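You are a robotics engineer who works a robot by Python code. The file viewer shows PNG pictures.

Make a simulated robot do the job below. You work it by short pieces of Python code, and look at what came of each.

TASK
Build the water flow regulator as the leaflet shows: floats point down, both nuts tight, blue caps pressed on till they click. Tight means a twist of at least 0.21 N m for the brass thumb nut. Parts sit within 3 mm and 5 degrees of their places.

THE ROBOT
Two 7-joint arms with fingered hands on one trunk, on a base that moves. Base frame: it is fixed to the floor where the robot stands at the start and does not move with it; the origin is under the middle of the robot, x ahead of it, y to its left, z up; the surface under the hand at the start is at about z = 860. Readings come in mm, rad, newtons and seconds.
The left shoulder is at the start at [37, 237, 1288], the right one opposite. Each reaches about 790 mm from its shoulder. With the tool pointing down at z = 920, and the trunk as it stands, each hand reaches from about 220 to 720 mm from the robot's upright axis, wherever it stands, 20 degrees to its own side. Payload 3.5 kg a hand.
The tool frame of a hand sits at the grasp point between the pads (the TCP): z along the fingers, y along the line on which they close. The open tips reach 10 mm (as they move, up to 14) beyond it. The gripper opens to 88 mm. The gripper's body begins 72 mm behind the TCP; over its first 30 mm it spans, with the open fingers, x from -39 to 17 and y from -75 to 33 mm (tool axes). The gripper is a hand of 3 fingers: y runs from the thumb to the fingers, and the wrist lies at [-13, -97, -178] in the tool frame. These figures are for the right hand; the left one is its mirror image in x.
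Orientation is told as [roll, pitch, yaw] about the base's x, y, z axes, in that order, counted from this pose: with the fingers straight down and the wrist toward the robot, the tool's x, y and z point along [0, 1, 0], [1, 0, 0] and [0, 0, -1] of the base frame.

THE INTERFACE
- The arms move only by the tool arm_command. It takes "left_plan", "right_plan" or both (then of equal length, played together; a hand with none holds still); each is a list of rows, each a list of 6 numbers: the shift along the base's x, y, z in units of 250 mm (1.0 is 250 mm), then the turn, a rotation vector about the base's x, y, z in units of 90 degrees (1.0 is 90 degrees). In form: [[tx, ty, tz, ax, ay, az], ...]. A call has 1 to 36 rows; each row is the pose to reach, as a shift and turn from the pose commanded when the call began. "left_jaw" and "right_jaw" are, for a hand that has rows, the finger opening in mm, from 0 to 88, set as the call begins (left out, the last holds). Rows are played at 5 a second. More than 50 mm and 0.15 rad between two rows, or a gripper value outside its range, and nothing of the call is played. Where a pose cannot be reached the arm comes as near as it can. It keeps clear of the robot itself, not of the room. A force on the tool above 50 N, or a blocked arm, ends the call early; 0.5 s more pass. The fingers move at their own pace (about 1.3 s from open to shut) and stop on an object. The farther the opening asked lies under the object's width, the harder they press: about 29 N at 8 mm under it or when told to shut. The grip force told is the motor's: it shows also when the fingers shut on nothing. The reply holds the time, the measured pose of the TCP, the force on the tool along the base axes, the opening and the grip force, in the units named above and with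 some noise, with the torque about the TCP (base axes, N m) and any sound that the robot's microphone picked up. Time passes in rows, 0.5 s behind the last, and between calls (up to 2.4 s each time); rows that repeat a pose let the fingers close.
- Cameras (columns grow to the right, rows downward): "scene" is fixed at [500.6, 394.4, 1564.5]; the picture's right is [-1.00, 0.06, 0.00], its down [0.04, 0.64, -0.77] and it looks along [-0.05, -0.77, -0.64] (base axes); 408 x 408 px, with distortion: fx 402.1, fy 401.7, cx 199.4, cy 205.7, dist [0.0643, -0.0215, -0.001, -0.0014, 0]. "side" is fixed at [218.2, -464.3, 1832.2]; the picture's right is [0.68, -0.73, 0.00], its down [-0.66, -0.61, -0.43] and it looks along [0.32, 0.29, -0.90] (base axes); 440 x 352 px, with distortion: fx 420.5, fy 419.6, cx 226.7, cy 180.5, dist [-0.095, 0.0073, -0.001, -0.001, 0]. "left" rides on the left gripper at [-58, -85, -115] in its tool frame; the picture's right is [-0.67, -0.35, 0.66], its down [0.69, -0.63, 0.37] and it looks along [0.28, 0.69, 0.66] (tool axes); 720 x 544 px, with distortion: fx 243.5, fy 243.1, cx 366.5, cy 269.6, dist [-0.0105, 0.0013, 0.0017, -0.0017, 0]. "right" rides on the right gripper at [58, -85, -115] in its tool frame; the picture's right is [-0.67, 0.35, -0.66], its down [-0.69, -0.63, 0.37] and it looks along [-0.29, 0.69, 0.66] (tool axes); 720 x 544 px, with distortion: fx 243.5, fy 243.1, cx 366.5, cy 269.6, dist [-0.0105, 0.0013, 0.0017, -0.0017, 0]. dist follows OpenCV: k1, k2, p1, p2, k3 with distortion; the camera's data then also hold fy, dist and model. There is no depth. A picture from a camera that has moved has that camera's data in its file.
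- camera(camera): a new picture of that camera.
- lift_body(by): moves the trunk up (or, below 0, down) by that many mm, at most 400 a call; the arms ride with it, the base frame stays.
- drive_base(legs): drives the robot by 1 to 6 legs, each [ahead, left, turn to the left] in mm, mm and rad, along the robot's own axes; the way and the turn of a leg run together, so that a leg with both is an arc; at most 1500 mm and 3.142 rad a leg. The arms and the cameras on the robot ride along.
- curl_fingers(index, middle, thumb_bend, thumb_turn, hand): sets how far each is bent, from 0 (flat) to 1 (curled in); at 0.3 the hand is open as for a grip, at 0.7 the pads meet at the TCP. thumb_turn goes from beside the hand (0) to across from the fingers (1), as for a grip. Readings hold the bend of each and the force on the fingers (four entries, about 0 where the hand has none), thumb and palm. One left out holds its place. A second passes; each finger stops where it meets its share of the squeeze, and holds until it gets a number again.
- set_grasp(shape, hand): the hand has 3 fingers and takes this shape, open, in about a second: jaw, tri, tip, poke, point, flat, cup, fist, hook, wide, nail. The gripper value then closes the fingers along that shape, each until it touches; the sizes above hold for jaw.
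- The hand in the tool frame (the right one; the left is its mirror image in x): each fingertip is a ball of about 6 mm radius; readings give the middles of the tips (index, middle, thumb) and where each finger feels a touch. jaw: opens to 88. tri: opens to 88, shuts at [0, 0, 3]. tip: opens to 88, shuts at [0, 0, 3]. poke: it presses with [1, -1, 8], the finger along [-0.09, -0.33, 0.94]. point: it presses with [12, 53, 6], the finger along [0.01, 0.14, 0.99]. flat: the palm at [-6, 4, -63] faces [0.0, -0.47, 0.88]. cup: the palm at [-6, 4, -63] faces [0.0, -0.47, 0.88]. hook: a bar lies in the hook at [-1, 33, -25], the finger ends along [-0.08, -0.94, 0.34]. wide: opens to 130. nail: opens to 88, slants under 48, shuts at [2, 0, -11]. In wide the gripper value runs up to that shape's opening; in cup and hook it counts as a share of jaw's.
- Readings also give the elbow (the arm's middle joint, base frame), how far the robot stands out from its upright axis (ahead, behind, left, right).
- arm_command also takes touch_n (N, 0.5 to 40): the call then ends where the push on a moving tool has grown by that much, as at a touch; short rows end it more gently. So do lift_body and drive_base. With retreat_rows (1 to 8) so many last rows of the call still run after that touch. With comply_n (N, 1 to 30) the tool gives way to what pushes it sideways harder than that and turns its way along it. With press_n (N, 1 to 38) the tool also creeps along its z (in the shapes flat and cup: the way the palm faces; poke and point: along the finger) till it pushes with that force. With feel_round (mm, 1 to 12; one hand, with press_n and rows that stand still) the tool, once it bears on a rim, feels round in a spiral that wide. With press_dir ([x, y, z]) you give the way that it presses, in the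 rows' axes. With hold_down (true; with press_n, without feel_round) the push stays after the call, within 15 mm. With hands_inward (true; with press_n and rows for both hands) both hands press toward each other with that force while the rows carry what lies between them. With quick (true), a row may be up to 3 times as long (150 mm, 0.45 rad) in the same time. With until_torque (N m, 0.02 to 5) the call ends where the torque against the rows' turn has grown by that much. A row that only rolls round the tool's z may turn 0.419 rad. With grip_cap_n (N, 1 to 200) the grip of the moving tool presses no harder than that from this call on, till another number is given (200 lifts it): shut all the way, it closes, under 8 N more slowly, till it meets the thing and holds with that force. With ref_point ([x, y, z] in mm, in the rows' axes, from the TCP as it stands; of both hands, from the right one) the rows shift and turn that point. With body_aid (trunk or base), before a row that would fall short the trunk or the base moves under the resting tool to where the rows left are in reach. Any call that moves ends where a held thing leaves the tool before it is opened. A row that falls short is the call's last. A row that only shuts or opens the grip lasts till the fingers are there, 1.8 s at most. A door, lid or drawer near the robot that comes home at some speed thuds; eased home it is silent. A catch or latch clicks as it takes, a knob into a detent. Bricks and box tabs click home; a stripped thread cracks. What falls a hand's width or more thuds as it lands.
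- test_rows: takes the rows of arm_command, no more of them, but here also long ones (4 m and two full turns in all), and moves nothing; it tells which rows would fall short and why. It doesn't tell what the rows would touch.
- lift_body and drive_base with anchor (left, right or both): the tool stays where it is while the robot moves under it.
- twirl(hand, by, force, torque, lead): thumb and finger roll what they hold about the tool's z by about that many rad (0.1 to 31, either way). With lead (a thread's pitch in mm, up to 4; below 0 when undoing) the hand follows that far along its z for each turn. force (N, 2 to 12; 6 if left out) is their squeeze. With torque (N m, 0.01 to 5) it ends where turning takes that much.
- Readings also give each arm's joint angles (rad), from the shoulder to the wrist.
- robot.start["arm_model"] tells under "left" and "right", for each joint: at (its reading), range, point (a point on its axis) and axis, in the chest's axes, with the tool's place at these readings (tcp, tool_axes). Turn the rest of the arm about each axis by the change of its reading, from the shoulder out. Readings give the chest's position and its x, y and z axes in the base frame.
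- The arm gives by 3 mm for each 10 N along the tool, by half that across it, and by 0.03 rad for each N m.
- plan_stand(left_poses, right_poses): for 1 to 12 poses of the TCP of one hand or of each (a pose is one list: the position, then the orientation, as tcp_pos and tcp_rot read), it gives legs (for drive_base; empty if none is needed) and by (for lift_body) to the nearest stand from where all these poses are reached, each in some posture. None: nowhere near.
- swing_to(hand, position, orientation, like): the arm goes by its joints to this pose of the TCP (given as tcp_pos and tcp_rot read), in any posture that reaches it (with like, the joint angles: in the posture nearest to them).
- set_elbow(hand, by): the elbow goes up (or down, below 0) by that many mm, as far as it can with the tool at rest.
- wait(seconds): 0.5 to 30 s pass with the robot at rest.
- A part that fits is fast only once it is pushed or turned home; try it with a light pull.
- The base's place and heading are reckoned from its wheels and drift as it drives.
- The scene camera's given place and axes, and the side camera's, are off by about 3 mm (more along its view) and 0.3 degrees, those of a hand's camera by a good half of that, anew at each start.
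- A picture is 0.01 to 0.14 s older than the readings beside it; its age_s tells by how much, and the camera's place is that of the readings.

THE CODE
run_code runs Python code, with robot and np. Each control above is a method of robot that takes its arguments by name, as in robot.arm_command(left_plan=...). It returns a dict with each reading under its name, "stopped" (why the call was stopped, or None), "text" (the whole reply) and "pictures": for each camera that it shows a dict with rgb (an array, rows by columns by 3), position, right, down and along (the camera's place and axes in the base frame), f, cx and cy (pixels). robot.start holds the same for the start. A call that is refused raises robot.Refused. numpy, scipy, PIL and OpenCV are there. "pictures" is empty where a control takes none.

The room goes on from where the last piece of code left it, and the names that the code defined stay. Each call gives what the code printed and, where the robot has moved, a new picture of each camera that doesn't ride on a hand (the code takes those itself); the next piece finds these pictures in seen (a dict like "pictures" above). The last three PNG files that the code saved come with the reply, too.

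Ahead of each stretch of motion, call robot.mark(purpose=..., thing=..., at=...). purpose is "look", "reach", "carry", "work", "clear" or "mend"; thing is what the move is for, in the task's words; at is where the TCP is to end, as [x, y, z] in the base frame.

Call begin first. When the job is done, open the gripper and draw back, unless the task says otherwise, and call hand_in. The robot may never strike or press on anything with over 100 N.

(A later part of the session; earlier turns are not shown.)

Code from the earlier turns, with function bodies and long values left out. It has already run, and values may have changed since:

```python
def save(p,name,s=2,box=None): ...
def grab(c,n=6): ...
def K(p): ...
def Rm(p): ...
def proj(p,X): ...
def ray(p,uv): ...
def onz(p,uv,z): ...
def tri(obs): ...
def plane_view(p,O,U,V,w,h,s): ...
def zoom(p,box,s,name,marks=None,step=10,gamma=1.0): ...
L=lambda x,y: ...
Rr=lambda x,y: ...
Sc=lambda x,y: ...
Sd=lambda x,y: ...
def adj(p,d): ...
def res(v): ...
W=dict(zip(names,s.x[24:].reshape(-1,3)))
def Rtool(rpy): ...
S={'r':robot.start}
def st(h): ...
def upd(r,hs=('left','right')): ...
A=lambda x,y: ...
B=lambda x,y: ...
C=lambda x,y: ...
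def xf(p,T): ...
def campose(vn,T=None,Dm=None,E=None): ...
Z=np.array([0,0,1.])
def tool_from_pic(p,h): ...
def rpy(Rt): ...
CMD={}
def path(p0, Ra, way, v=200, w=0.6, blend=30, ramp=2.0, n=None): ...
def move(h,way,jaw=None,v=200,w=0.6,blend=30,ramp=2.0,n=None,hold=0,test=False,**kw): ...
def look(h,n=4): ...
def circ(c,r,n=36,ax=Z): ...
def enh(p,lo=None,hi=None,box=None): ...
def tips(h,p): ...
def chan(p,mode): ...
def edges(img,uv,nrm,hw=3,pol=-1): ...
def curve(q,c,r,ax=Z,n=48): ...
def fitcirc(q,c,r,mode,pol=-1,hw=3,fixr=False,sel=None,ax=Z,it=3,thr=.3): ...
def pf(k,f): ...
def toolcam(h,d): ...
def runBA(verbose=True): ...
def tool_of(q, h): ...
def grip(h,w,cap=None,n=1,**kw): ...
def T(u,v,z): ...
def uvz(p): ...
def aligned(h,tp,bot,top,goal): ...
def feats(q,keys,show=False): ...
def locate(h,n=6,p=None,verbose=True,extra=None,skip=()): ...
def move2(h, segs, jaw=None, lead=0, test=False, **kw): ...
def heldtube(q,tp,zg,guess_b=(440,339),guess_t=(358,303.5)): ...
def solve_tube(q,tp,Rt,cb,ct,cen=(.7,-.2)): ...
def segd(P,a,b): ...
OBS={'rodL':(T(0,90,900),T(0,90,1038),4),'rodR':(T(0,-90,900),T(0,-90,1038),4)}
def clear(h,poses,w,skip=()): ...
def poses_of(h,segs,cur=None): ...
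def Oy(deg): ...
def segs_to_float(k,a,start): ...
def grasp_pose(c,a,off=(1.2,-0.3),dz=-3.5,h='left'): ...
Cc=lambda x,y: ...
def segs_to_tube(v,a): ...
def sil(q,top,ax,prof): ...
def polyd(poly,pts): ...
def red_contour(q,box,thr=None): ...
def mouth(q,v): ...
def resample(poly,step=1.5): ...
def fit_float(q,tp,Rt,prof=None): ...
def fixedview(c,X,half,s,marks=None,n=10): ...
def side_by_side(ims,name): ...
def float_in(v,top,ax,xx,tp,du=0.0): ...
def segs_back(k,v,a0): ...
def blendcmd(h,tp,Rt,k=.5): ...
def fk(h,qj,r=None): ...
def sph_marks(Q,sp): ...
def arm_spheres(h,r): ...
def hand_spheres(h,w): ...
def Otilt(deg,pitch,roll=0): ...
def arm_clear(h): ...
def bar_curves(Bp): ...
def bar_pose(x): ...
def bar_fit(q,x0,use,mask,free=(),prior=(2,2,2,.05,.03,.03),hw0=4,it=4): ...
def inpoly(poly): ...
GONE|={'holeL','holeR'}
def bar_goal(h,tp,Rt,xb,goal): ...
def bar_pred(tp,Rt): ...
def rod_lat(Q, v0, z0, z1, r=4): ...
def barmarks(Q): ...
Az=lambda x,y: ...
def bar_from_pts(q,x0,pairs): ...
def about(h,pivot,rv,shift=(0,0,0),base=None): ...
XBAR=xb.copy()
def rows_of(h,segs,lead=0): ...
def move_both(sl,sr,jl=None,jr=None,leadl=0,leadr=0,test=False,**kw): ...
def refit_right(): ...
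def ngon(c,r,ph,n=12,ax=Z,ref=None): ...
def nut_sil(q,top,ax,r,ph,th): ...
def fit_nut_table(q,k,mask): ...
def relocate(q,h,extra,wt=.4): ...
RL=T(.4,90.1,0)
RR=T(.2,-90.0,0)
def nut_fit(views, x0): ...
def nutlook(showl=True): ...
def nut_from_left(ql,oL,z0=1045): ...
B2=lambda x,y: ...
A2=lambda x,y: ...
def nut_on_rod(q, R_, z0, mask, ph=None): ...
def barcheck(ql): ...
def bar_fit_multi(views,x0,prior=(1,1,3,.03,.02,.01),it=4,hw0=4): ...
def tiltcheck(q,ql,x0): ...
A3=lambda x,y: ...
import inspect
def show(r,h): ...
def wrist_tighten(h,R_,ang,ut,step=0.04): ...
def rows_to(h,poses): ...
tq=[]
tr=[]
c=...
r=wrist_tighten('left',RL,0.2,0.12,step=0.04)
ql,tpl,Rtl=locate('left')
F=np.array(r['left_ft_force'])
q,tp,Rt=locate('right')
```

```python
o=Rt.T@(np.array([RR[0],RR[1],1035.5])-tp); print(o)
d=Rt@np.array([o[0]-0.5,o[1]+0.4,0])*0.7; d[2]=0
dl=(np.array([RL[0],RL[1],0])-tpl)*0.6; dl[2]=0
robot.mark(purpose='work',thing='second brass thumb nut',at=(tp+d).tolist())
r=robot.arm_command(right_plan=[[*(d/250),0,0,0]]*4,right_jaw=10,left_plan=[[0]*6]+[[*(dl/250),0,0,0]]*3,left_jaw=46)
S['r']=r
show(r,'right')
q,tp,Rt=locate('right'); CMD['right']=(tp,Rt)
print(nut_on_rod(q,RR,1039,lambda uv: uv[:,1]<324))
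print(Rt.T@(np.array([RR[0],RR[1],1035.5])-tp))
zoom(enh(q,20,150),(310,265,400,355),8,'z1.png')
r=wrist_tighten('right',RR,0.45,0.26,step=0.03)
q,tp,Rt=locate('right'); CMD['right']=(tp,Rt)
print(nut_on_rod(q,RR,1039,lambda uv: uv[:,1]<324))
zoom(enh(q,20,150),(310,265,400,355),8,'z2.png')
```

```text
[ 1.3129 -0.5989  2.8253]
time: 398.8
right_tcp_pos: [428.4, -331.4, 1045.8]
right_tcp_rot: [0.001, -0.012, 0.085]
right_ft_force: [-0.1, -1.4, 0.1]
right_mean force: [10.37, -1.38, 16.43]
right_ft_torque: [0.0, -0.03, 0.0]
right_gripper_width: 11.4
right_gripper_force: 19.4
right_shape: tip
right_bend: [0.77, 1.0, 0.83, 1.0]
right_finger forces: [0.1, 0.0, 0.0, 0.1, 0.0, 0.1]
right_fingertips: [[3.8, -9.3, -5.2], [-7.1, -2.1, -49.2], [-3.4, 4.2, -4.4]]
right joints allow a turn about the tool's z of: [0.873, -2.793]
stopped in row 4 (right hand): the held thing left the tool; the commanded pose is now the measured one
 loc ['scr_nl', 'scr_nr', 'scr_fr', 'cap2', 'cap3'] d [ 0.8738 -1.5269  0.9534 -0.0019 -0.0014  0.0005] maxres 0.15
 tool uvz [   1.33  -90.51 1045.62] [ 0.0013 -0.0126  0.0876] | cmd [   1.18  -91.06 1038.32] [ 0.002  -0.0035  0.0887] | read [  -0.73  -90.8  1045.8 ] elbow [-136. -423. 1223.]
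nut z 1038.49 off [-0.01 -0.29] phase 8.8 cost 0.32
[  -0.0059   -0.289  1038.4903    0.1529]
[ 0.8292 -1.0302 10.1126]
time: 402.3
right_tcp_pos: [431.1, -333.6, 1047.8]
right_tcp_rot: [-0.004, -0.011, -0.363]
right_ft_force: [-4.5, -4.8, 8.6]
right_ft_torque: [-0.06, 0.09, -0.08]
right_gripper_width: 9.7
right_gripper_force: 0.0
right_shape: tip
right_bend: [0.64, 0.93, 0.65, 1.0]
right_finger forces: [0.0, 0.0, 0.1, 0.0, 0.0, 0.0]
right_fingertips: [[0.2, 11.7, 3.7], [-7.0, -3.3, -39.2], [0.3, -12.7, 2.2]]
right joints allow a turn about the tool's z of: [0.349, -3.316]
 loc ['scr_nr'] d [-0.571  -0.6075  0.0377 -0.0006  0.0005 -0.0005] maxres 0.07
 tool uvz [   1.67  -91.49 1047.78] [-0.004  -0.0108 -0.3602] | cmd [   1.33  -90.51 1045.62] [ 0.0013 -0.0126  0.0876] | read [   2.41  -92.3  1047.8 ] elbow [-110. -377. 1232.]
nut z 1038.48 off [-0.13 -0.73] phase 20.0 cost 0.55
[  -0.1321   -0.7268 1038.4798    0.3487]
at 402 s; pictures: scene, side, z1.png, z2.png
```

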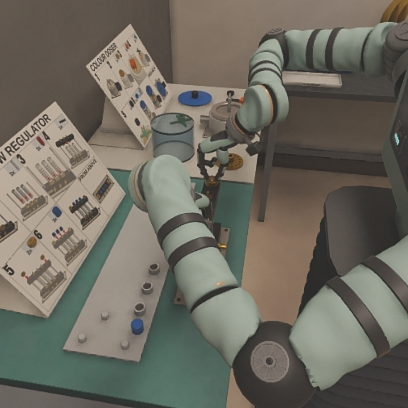

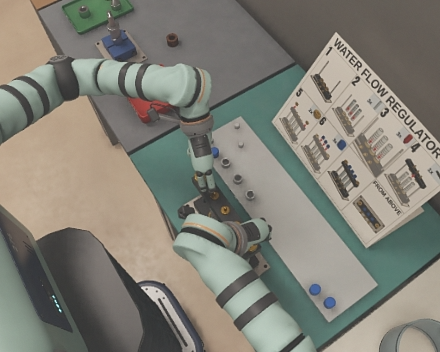

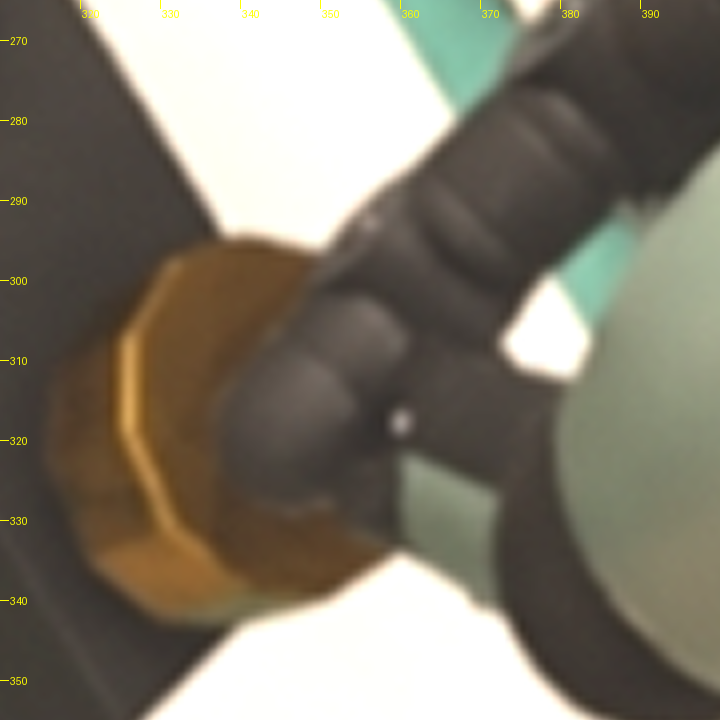

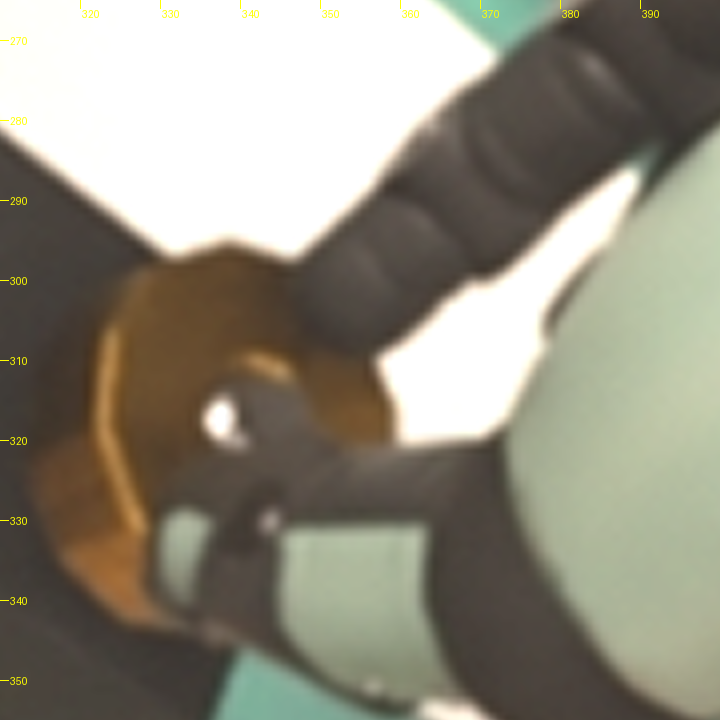

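```python
F=np.array(r['right_ft_force'])
CMD['right']=(tp-np.array([F[0]*0.15,F[1]*0.15,F[2]*0.3]),Rt)
yR=35
gp=grasp_pose(np.array([RR[0],RR[1],1036.3]),yR,off=(0,-0.6),dz=0,h='right')
print(uvz(gp),uvz(CMD['right'][0]))
robot.mark(purpose='mend',thing='second brass thumb nut',at=gp.tolist())
r=move2('right',[([(gp+np.array([0,0,14]),Oy(15))],dict(n=4)),([(gp,Oy(yR))],dict(n=4))],jaw=42)
show(S['r'],'right')
q,tp,Rt=locate('right'); CMD['right']=(tp,Rt)
print(nut_on_rod(q,RR,1039,lambda uv: uv[:,1]<330))
print(Rt.T@(np.array([RR[0],RR[1],1034])-tp))
zoom(enh(q,10,170),(290,250,410,370),7,'z1.png')
```

```text
[   0.6915  -89.6559 1036.3   ] [   2.1535  -90.6354 1045.2019]
time: 405.6
right_tcp_pos: [429.9, -331.0, 1038.7]
right_tcp_rot: [0.004, -0.002, 0.367]
right_ft_force: [0.5, 0.1, 0.7]
right_ft_torque: [-0.03, 0.04, 0.01]
right_gripper_width: 41.2
right_gripper_force: 0.0
right_shape: tip
right_bend: [0.5, 0.93, 0.52, 1.0]
right_finger forces: [0.0, 0.0, 0.0, 0.1, 0.0, 0.0]
right_fingertips: [[1.1, 26.9, 3.6], [-7.0, -3.3, -39.2], [-0.3, -27.8, 3.0]]
right joints allow a turn about the tool's z of: [1.047, -2.618]
time: 405.6
right_tcp_pos: [429.9, -331.0, 1038.7]
right_tcp_rot: [0.004, -0.002, 0.367]
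right_ft_force: [0.5, 0.1, 0.7]
right_ft_torque: [-0.03, 0.04, 0.01]
right_gripper_width: 41.2
right_gripper_force: 0.0
right_shape: tip
right_bend: [0.5, 0.93, 0.52, 1.0]
right_finger forces: [0.0, 0.0, 0.0, 0.1, 0.0, 0.0]
right_fingertips: [[1.1, 26.9, 3.6], [-7.0, -3.3, -39.2], [-0.3, -27.8, 3.0]]
right joints allow a turn about the tool's z of: [1.047, -2.618]
 loc ['scr_nl', 'scr_nr', 'scr_fr', 'cap2', 'cap3'] d [ 0.0264 -0.4505  0.1873 -0.0015  0.0003  0.0013] maxres 0.18
 tool uvz [   1.57  -89.06 1036.41] [ 0.0052 -0.0018  0.3677] | cmd [   0.69  -89.66 1036.3 ] [0.    0.    0.372] | read [   0.63  -90.05 1038.7 ] elbow [-154. -431. 1216.]
nut z 1039.55 off [ 0.   -0.23] phase 29.3 cost 0.29
[   0.0036   -0.2279 1039.5491   -0.0119]
[-0.0023 -1.6618  2.4037]
at 406 s; pictures: scene, side, z1.png
```

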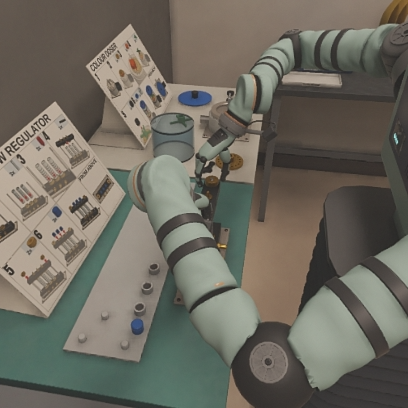

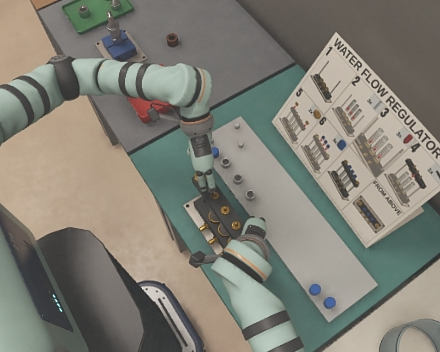

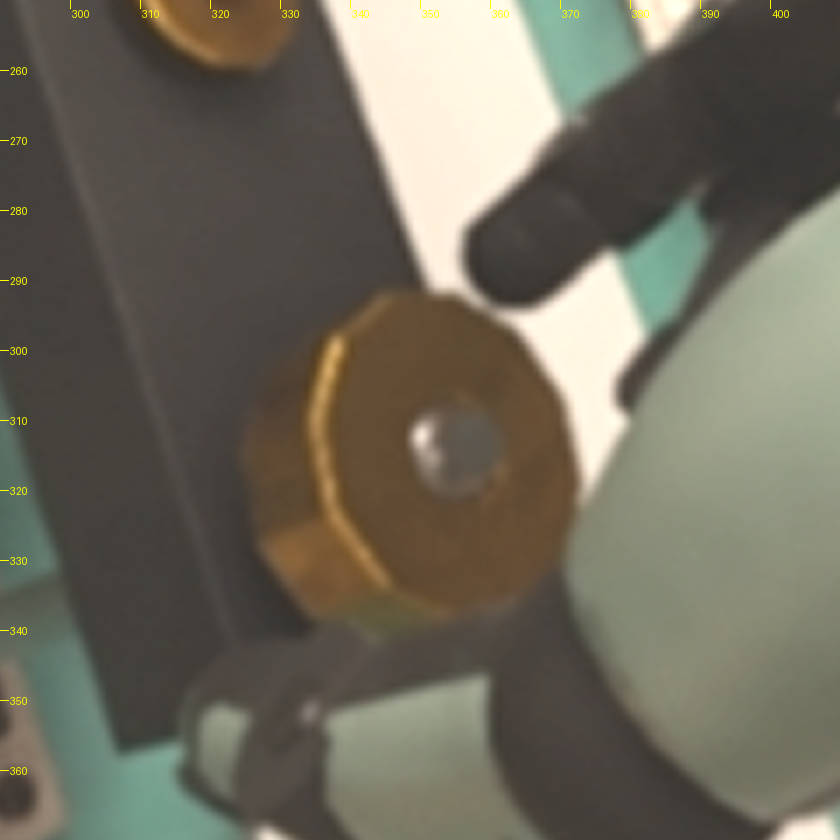

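```python
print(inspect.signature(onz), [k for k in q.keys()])
def cam_at(tuvz,rot):
    p=T(*tuvz); R_=Rtool(np.array(rot))
    M=R_@Rt.T
    qq=dict(q); qq['position']=p+M@(np.array(q['position'])-tp)
    for k in ('right','down','along'): qq[k]=M@np.array(q[k])
    return qq
def phases(qq,pts,z=1038.8):
    out=[]
    for uv in pts:
        X=onz(qq,np.array(uv,float),z); X=np.array(X).reshape(-1)
        d=uvz(X)-uvz(RR)
        out.append((round(np.degrees(np.arctan2(d[1],d[0]))%360,1),round(float(np.hypot(d[0],d[1])),1)))
    return out
print('gripped before', phases(cam_at((1.21,-90.29,1038.51),(0.0042,-0.0057,0.724)),[(338.3,294),(334,303),(333.8,316.5)]))
print('after tighten', phases(cam_at((0.9,-90.81,1038.57),(0.0009,-0.0052,0.0981)),[(339,293),(334,302),(333.5,315)]))
print('slip', phases(cam_at((1.33,-90.51,1045.62),(0.0013,-0.0126,0.0876)),[(331.5,298),(326,307.5),(326,319),(331,330.5)]))
print('blind', phases(cam_at((1.67,-91.49,1047.78),(-0.004,-0.0108,-0.3602)),[(324,306),(322.7,318),(328,331)]))
print('now', phases(q,[(338.3,298.5),(335,309.5),(337.3,322.5),(345,333.5)]))
```

```text
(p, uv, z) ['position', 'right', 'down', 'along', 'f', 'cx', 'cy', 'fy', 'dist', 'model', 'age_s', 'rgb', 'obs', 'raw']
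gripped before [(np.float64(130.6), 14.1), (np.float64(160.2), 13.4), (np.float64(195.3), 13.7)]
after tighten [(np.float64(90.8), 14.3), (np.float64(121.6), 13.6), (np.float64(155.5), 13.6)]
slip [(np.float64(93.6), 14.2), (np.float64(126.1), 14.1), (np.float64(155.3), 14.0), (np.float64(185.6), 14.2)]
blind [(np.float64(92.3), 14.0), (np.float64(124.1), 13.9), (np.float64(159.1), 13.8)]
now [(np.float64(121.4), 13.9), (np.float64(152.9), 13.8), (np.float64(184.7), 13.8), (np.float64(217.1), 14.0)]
at 406 s; pictures: none, as the robot has not moved
```

```python
d=Rt@np.array([0,-0.8,0]); d[2]=0
robot.mark(purpose='work',thing='second brass thumb nut',at=(tp+d).tolist())
r=robot.arm_command(right_plan=[[*(d/250),0,0,0]]*4,right_jaw=12,grip_cap_n=25)
S['r']=r
show(r,'right')
q,tp,Rt=locate('right'); CMD['right']=(tp,Rt)
print(Rt.T@(np.array([RR[0],RR[1],1034])-tp))
zoom(enh(q,20,150),(310,265,400,355),8,'z1.png')
if r['stopped'] is None and r['right_gripper_width']>18 and r['right_gripper_force']>18 and abs(r['right_ft_force'][2])<5:
    r=wrist_tighten('right',RR,0.45,0.26,step=0.03)
    q,tp,Rt=locate('right'); CMD['right']=(tp,Rt)
    print(Rt.T@(np.array([RR[0],RR[1],1034])-tp))
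    zoom(enh(q,20,150),(310,265,400,355),8,'z2.png')
```

```text
time: 407.4
right_tcp_pos: [435.8, -330.9, 1045.9]
right_tcp_rot: [0.008, -0.009, 0.362]
right_ft_force: [5.9, 2.5, 1.8]
right_mean force: [3.82, -7.22, 17.73]
right_ft_torque: [-0.04, -0.01, -0.02]
right_gripper_width: 8.1
right_gripper_force: 12.0
right_shape: tip
right_bend: [0.73, 0.98, 0.67, 1.0]
right_finger forces: [4.6, 0.0, 0.1, 0.0, 0.1, 0.0]
right_fingertips: [[2.2, -1.3, 0.2], [-7.2, -1.8, -45.7], [-3.9, 3.3, -4.1]]
right_touch: [[0.3, -0.4, 5.8], -, -]
right joints allow a turn about the tool's z of: [1.047, -2.443]
stops so far: 1, the hardest at 67 N
stopped in row 4 (right hand): the force on the tool passed its limit at 67 N (the readings are from after the stop); the commanded pose is now the measured one
 loc ['scr_nl', 'scr_nr', 'scr_fr', 'cap2', 'cap3'] d [ 0.4582 -0.4442  1.0017 -0.0016 -0.0005  0.0015] maxres 0.22
 tool uvz [   5.16  -88.51 1046.99] [ 0.008  -0.0109  0.3633] | cmd [   1.57  -89.06 1036.41] [ 0.0052 -0.0018  0.3677] | read [   6.34  -88.56 1045.9 ] elbow [-152. -433. 1223.]
[ 1.4823 -5.0764 12.9437]
at 407 s; hardest force stop 67 N; pictures: scene, side, z1.png
```

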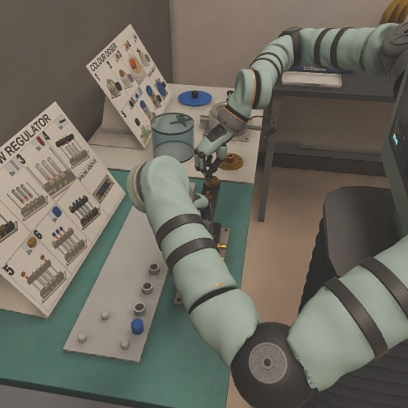

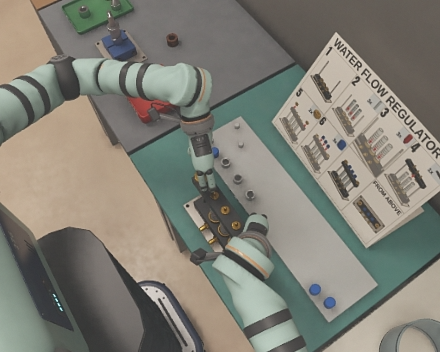

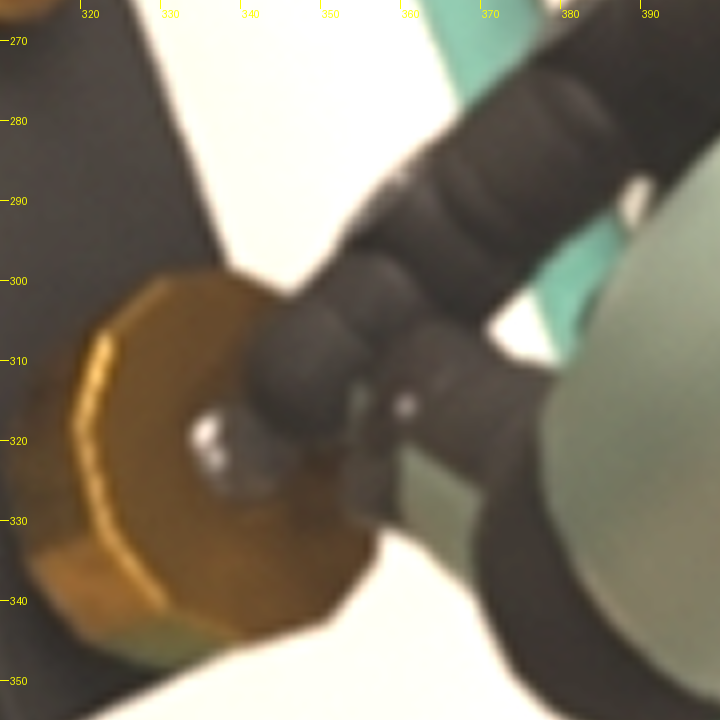

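```python
print('now', phases(q,[(330.5,300),(323,307.5),(320,318.5),(322.5,330.5),(330,340.5)]))
print(nut_on_rod(q,RR,1039,lambda uv: (uv[:,0]<336)|(uv[:,1]>338)))
o=bar_fit_multi([(q,('neartop','nearbot','far','dL','dM','dR'),lambda uv:(uv[:,1]<265)&(uv[:,1]>130))],XBAR)
ql,tpl,Rtl=locate('left'); CMD['left']=(tpl,Rtl)
print(r['left_gripper_width'], r['left_ft_force'])
print({k:uvz(W[k]).round(1) for k in W if 'cap' in k}, GONE, list(OBS.keys()) if isinstance(OBS,dict) else OBS)
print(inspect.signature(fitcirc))
from PIL import Image
Image.fromarray(q['rgb']).resize((1080,816),Image.LANCZOS).save('r.png')
Image.fromarray(ql['rgb']).resize((1080,816),Image.LANCZOS).save('l.png')
```

```text
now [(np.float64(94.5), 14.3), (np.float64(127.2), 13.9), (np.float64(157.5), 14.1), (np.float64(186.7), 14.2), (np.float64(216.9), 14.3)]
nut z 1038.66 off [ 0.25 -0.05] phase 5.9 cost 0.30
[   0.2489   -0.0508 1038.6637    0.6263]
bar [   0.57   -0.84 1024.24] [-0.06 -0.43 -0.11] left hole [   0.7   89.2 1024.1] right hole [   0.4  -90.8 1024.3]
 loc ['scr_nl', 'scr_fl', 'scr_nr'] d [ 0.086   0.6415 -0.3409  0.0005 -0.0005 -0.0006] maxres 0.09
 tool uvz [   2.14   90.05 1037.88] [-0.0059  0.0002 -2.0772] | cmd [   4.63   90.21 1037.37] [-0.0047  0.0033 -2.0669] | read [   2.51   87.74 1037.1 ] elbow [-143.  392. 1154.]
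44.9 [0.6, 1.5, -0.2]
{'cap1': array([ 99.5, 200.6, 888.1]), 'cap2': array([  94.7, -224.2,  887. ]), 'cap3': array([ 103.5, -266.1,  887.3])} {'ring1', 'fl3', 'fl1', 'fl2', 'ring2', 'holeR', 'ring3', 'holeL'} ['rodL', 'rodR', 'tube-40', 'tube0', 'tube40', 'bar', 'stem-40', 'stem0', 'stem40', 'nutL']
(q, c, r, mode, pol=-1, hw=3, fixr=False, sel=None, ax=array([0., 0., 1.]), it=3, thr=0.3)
at 407 s; pictures: r.png, l.png
```

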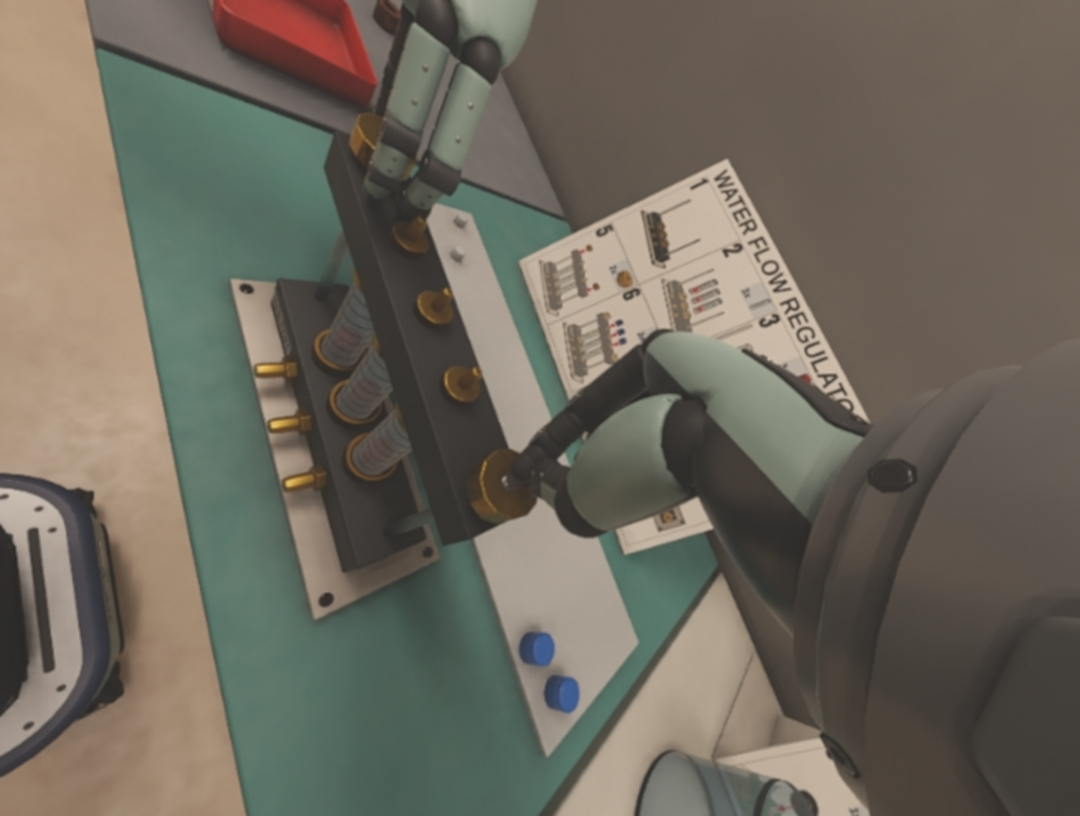

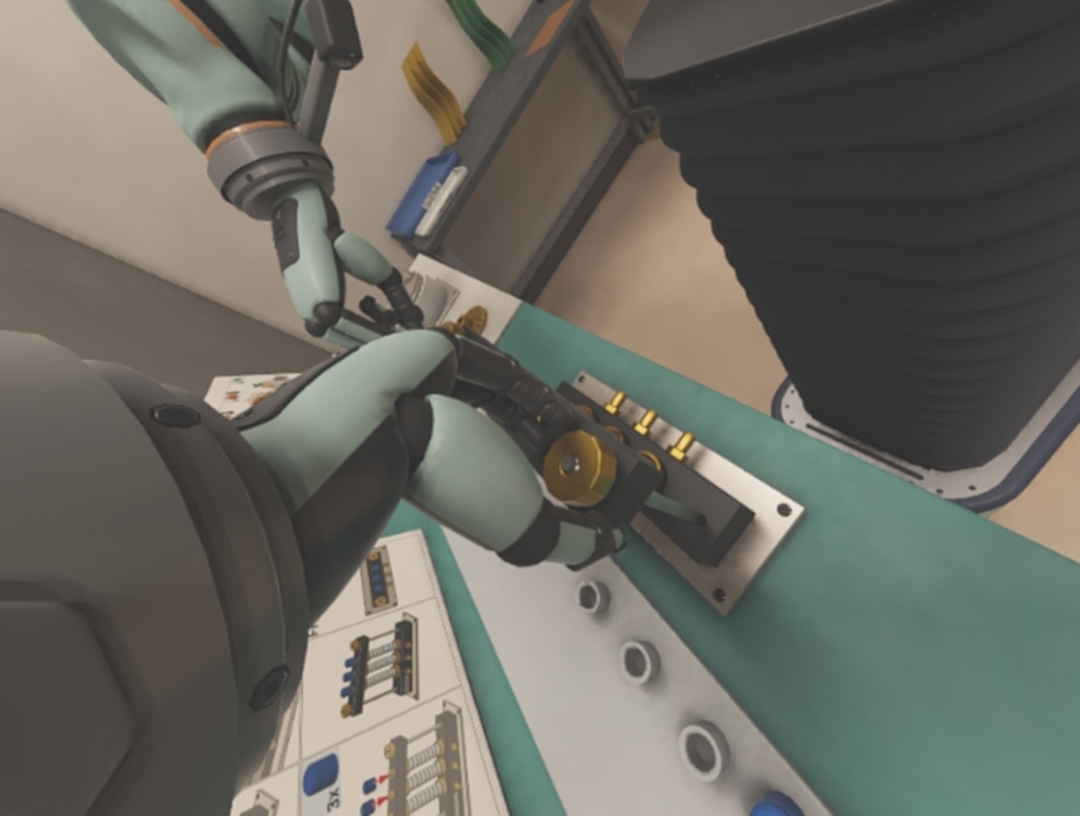

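```python
g1=grasp_pose(W['cap1'],-55,off=(1.2,-0.4),dz=-7,h='left')
g2=grasp_pose(W['cap2'],45,off=(1.2,-0.4),dz=-7,h='right')
print(uvz(g1),uvz(g2), Rtool(Oy(-55)).T@(W['cap1']-g1), Rtool(Oy(45)).T@(W['cap2']-g2))
pl,Rl=CMD['left']; pr,Rr=CMD['right']
sl=[([(pl+np.array([0,0,32]),rpy(Rl)),(T(75,175,1050),Oy(-75)),(g1+np.array([0,0,70]),Oy(-55)),(g1+np.array([0,0,30]),Oy(-55))],dict(v=190,w=0.6,blend=25))]
sr=[([(pr+np.array([0,0,22]),rpy(Rr)),(T(70,-190,1050),Oy(40)),(g2+np.array([0,0,70]),Oy(45)),(g2+np.array([0,0,30]),Oy(45))],dict(v=190,w=0.6,blend=25))]
print(clear('left',poses_of('left',sl),45))
print(clear('right',poses_of('right',sr),45))
t=move_both(sl,sr,44,44,test=True)
print(t if not isinstance(t,dict) else t['text'])
```

```text
[ 98.7054 199.5723 881.1377] [  94.1305 -223.0747  880.023 ] [ 1.2 -0.4 -7. ] [-1.2 -0.4 -7. ]
{'rodL': (16.3, 7, 13), 'rodR': (126.8, 0, 18), 'tube-40': (88.2, 0, 16), 'tube0': (54.1, 0, 14), 'tube40': (27.7, 0, 14), 'bar': (-1.7, 0, 14), 'stem-40': (78.9, 0, 18), 'stem0': (42.3, 0, 16), 'stem40': (6.8, 0, 16), 'nutL': (6.2, 0, 13)}
{'rodL': (145.8, 0, 17), 'rodR': (12.9, 0, 8), 'tube-40': (44.7, 0, 13), 'tube0': (69.7, 0, 13), 'tube40': (102.9, 0, 13), 'bar': (12.8, 0, 8), 'stem-40': (28.1, 0, 13), 'stem0': (62.4, 0, 13), 'stem40': (99.3, 0, 15), 'nutL': (135.9, 0, 17)}
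11 every row is in reach
left fingertips at the last pose, as now bent (base frame): [[598.0, -104.0, 907.0], [610.0, -98.0, 908.0], [581.0, -47.0, 909.0]]
right fingertips at the last pose, as now bent (base frame): [[485.0, -483.0, 910.0], [488.0, -491.0, 955.0], [491.0, -486.0, 913.0]]
None
at 407 s; pictures: scene, side
```

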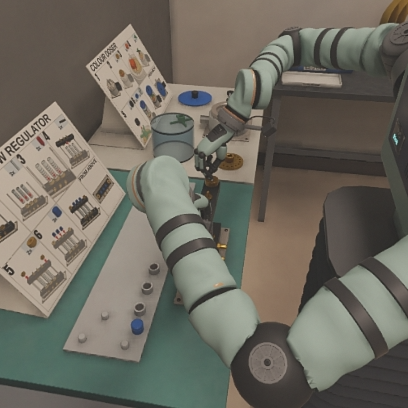

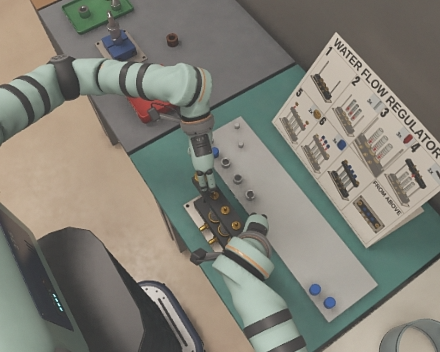

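```python
robot.mark(purpose='reach',thing='blue caps',at=g1.tolist())
move_both(sl,sr,44,44)
r=S['r']; print(r['stopped'], r['left_ft_force'], r['right_ft_force'])
r=robot.set_grasp(shape='jaw',hand='right'); S['r']=r
print(r['right_shape'], r['right_gripper_width'], r['right_fingertips'])
ql,tpl,Rtl=locate('left'); q,tp,Rt=locate('right')
Image.fromarray(q['rgb']).resize((1080,816),Image.LANCZOS).save('r.png')
Image.fromarray(ql['rgb']).resize((1080,816),Image.LANCZOS).save('l.png')
```

```text
time: 410.1
left_tcp_pos: [591.2, -74.6, 909.6]
left_tcp_rot: [0.001, -0.001, -1.201]
left_ft_force: [-0.5, 0.7, 0.2]
left_ft_torque: [0.0, 0.0, -0.01]
left_gripper_width: 45.0
left_gripper_force: 0.0
left_shape: jaw
left_bend: [0.49, 0.5, 0.5, 1.0]
left_finger forces: [0.0, 0.0, 0.1, 0.0, 0.0, 0.0]
left_fingertips: [[-4.9, 28.4, 2.9], [9.1, 27.9, 3.3], [0.0, -29.3, 2.1]]
right_tcp_pos: [485.4, -483.9, 909.0]
right_tcp_rot: [-0.002, -0.002, 0.542]
right_ft_force: [-0.2, 0.6, -0.1]
right_ft_torque: [0.03, 0.02, -0.01]
right_gripper_width: 44.1
right_gripper_force: 0.1
right_shape: tip
right_bend: [0.49, 0.93, 0.5, 1.0]
right_finger forces: [0.0, 0.1, 0.0, 0.0, 0.0, 0.0]
right_fingertips: [[0.7, 28.3, 4.0], [-6.3, -2.8, -40.5], [-0.2, -28.6, 1.9]]
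left joints allow a turn about the tool's z of: [1.571, -2.967]
right joints allow a turn about the tool's z of: [2.793, -2.094]
stops so far: 1, the hardest at 67 N
None [-0.5, 0.7, 0.2] [-0.2, 0.6, -0.1]
jaw 79.8 [[5.0, 50.1, 1.5], [-8.7, 44.1, 3.5], [-0.1, -48.3, 0.5]]
 loc ['scr_fl', 'cap1'] d [-1.3204  0.78    0.3896  0.0003  0.0004 -0.0026] maxres 0.35
 tool uvz [ 96.53 198.56 912.02] [ 0.0034  0.0012 -1.2019] | cmd [ 98.71 199.57 911.14] [ 0.      0.     -1.1988] | read [ 96.75 196.94 909.1 ] elbow [-206.  417. 1100.]
 loc ['scr_fr', 'cap2'] d [ 1.2254 -0.8427  1.7218 -0.0004 -0.0007  0.0006] maxres 0.18
 tool uvz [  91.46 -223.59  908.03] [-0.0023 -0.0025  0.5429] | cmd [  94.13 -223.07  910.02] [0.     0.     0.5465] | read [  90.88 -225.65  909.1 ] elbow [-200. -460. 1170.]
at 411 s; pictures: scene, side, r.png, l.png
```

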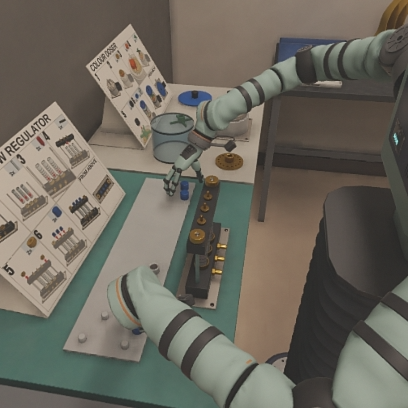

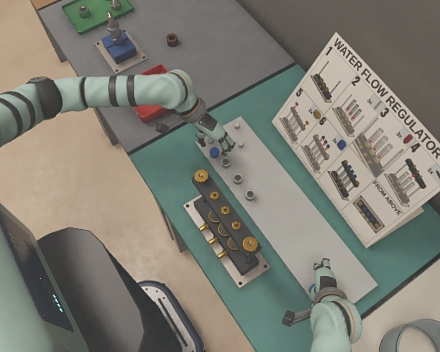

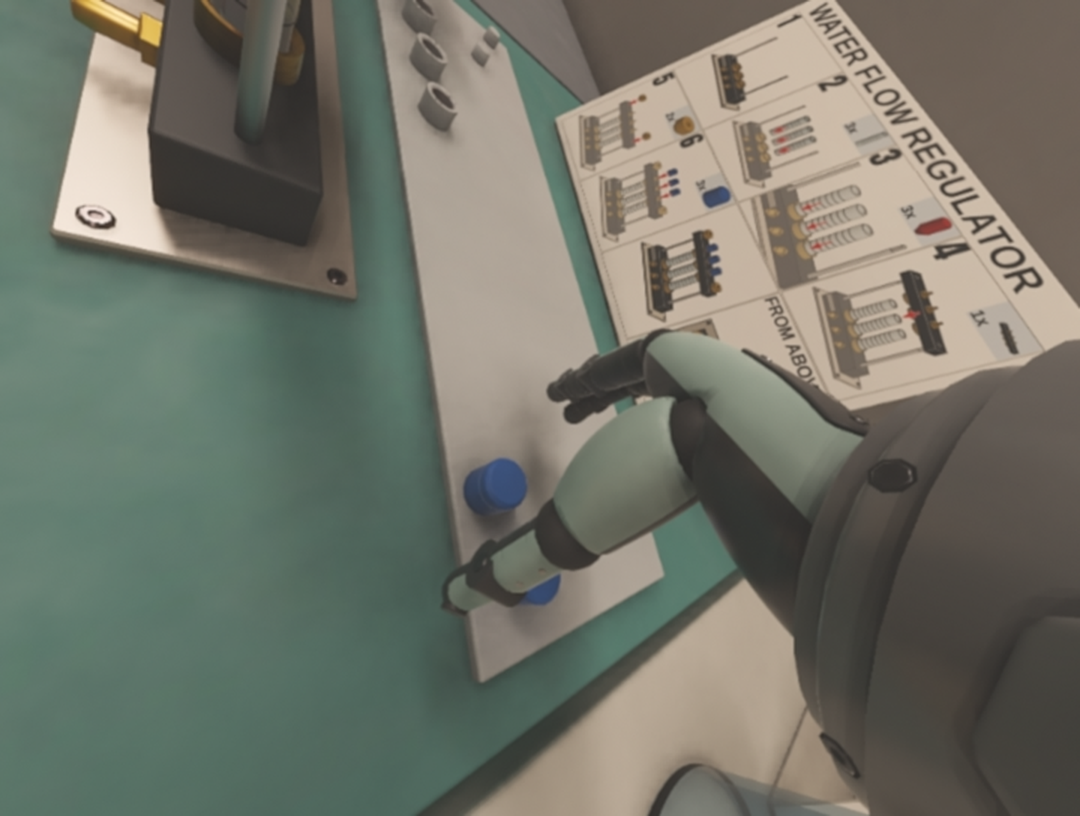

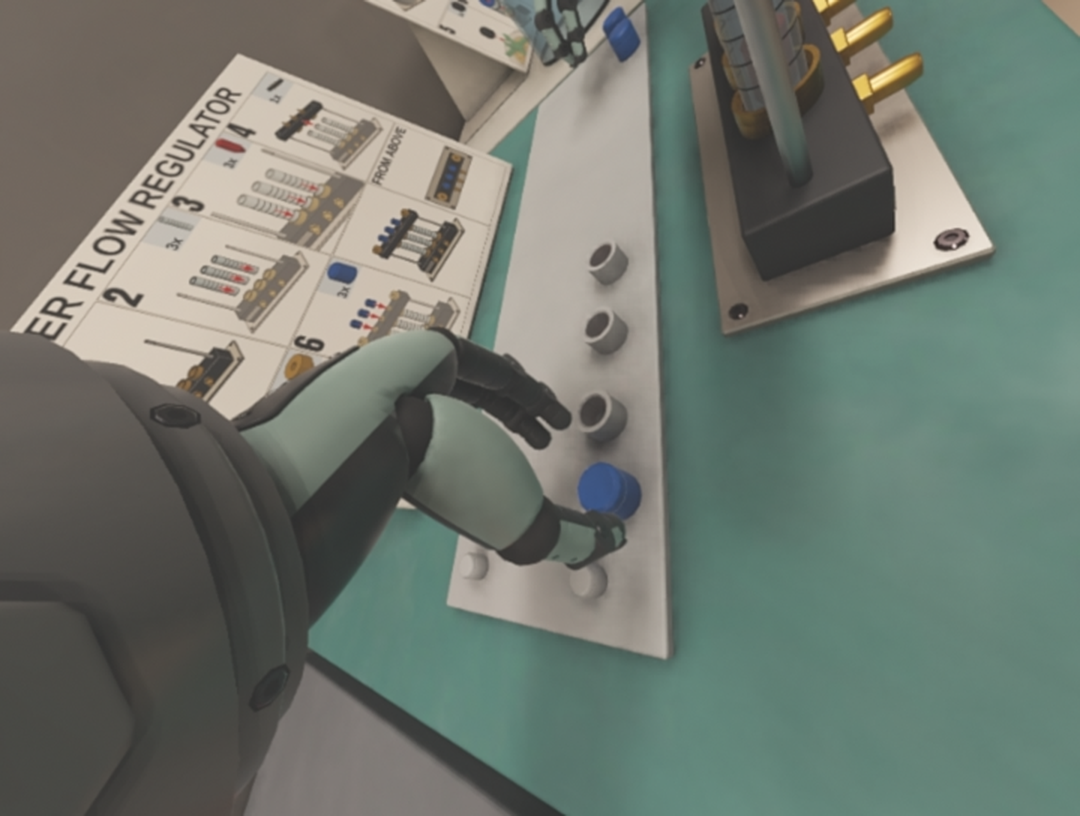

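```python
zoom(enh(q,0,200),(300,295,365,355),13,'z1.png',[proj(q,W['cap2'])[0]])
zoom(enh(ql,0,200),(375,298,440,358),13,'z2.png',[proj(ql,W['cap1'])[0]])
zoom(enh(q,0,230),(380,80,520,230),6,'z3.png')
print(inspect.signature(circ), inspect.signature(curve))
print(q['rgb'][325,332], q['rgb'][325,314], q['rgb'][345,330], ql['rgb'][328,400])
```

```text
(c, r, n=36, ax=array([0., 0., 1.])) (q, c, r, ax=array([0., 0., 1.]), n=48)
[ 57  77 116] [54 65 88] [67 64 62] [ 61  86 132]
at 411 s; pictures: z1.png, z2.png, z3.png
```

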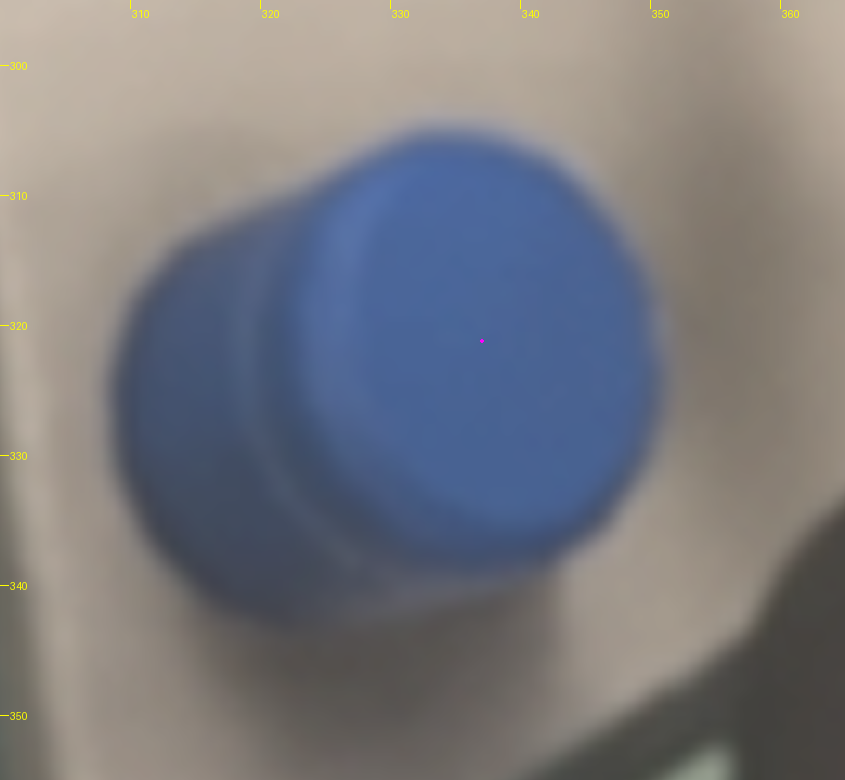

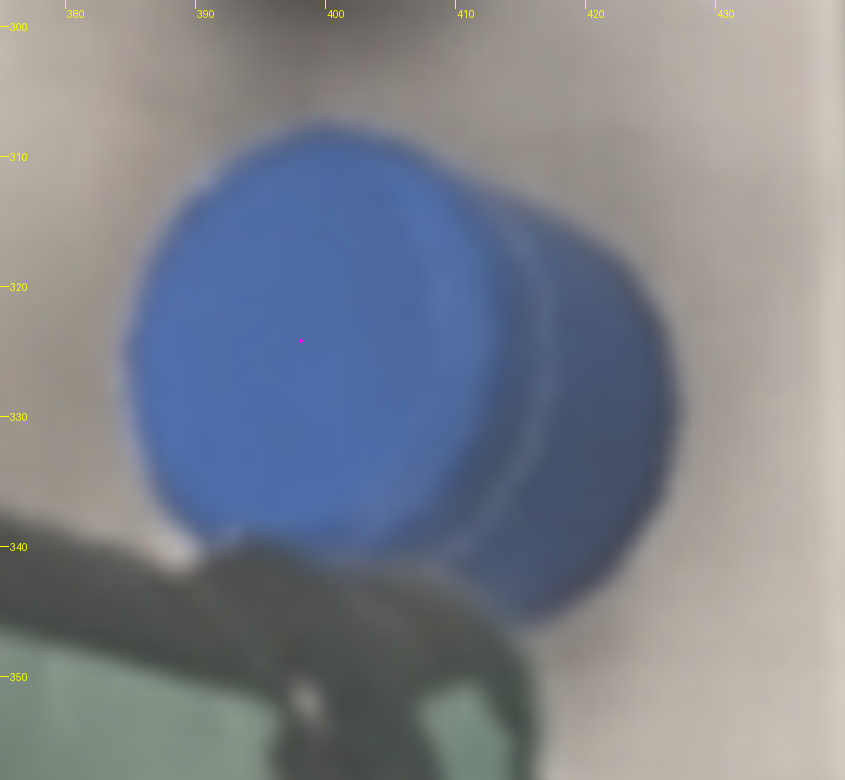

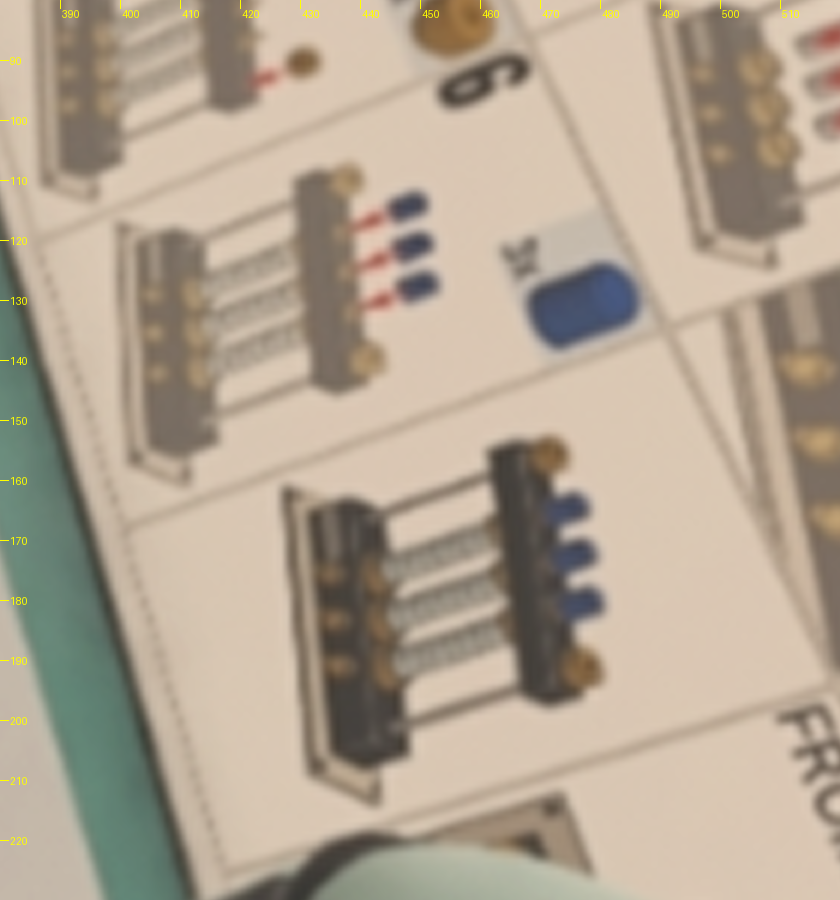

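```python
import cv2
from scipy.ndimage import map_coordinates
from scipy.optimize import least_squares
from scipy.spatial import ConvexHull
def cap_pts(b,ax,prof,n=64):
    ax=ax/np.linalg.norm(ax)
    return np.vstack([circ(b+ax*hh,rr,n,ax) for rr,hh in prof])
def hull_of(q,P):
    uv=proj(q,P); return uv[ConvexHull(uv).vertices]
def resample(H,step=1.5):
    H2=np.vstack([H,H[:1]]); s=np.r_[0,np.cumsum(np.linalg.norm(np.diff(H2,axis=0),axis=1))]
    t=np.arange(0,s[-1],step); P=np.c_[np.interp(t,s,H2[:,0]),np.interp(t,s,H2[:,1])]
    Tn=np.roll(P,-1,0)-np.roll(P,1,0); N=np.c_[Tn[:,1],-Tn[:,0]]; N/=np.linalg.norm(N,axis=1)[:,None]
    if np.mean(np.sum((P-P.mean(0))*N,1))<0: N=-N
    return P,N
def cap_edges(q,H,hw=4,mask=None):
    im=q['rgb'].astype(float)
    P,N=resample(H); ts=np.arange(-hw-1.5,hw+1.51,0.25); out=[]
    for p,nn in zip(P,N):
        if mask is not None and not mask(p[None])[0]: continue
        xy=p+ts[:,None]*nn
        c=np.stack([map_coordinates(im[...,k],[xy[:,1],xy[:,0]],order=1) for k in range(3)],1)
        ci=c[:4].mean(0); co=c[-4:].mean(0)
        if (ci[2]-ci[0])/(ci[2]+ci[0])<0.13 or (co[2]-co[0])/(co[2]+co[0])>0.08: continue
        dd=ci-co; f=(c-co)@dd/(dd@dd)
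        k=np.where((f[:-1]>=0.5)&(f[1:]<0.5))[0]
        if len(k)==0: continue
        k=k[np.argmin(abs(ts[k]))]
        t=ts[k]+0.25*(f[k]-0.5)/(f[k]-f[k+1]); out.append(p+t*nn)
    return np.array(out)
def sdist(H,E):
    A=H; B=np.roll(H,-1,0); D=B-A; N=np.c_[D[:,1],-D[:,0]]; N/=np.linalg.norm(N,axis=1)[:,None]+1e-12
    if np.mean(np.sum((A-A.mean(0))*N,1))<0: N=-N
    return (E@N.T-np.sum(A*N,1)).max(1)
def prof_of(x): # rb, ru, h, chamfer
    rb,ru,h,ch=x
    return [(rb-0.4,0),(rb,0.5),(rb,h-9),(ru,h-ch),(ru-ch,h)]
views=[(q,W['cap2'],None),(ql,W['cap1'],lambda uv:(uv[:,1]<338)|(uv[:,0]>416))]
x=np.array([12,11.7,23,1.8,0,0,0,0,0.])
def model(x,i):
    qq,c,m=views[i]; b=np.array([c[0]+x[5+2*i],c[1]+x[6+2*i],c[2]+x[4]+1-x[2]])
    return hull_of(qq,cap_pts(b,Z,prof_of(x[:4])))
for it in range(4):
    Es=[cap_edges(views[i][0],model(x,i),4 if it<2 else 2,views[i][2]) for i in range(2)]
    f=lambda x:np.r_[np.concatenate([sdist(model(x,i),Es[i]) for i in range(2)]),x[5:]*1.5,(x[3]-1.8)*1,x[4]*0.3]
    s=least_squares(f,x,loss='soft_l1',f_scale=0.4,diff_step=None,x_scale=1,method='trf'); x=s.x
print(x,[len(e) for e in Es],np.std(s.fun))
zoom(enh(q,0,200),(300,295,365,355),13,'z1.png',list(resample(model(x,0))[0]))
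zoom(enh(ql,0,200),(375,298,440,358),13,'z2.png',list(resample(model(x,1))[0]))
```

```text
[11.6329 11.6885 21.1775  1.7484  0.6287  0.1231 -0.1803 -0.0007  0.2171] [75, 67] 0.17646870442830234
at 411 s; pictures: z1.png, z2.png
```

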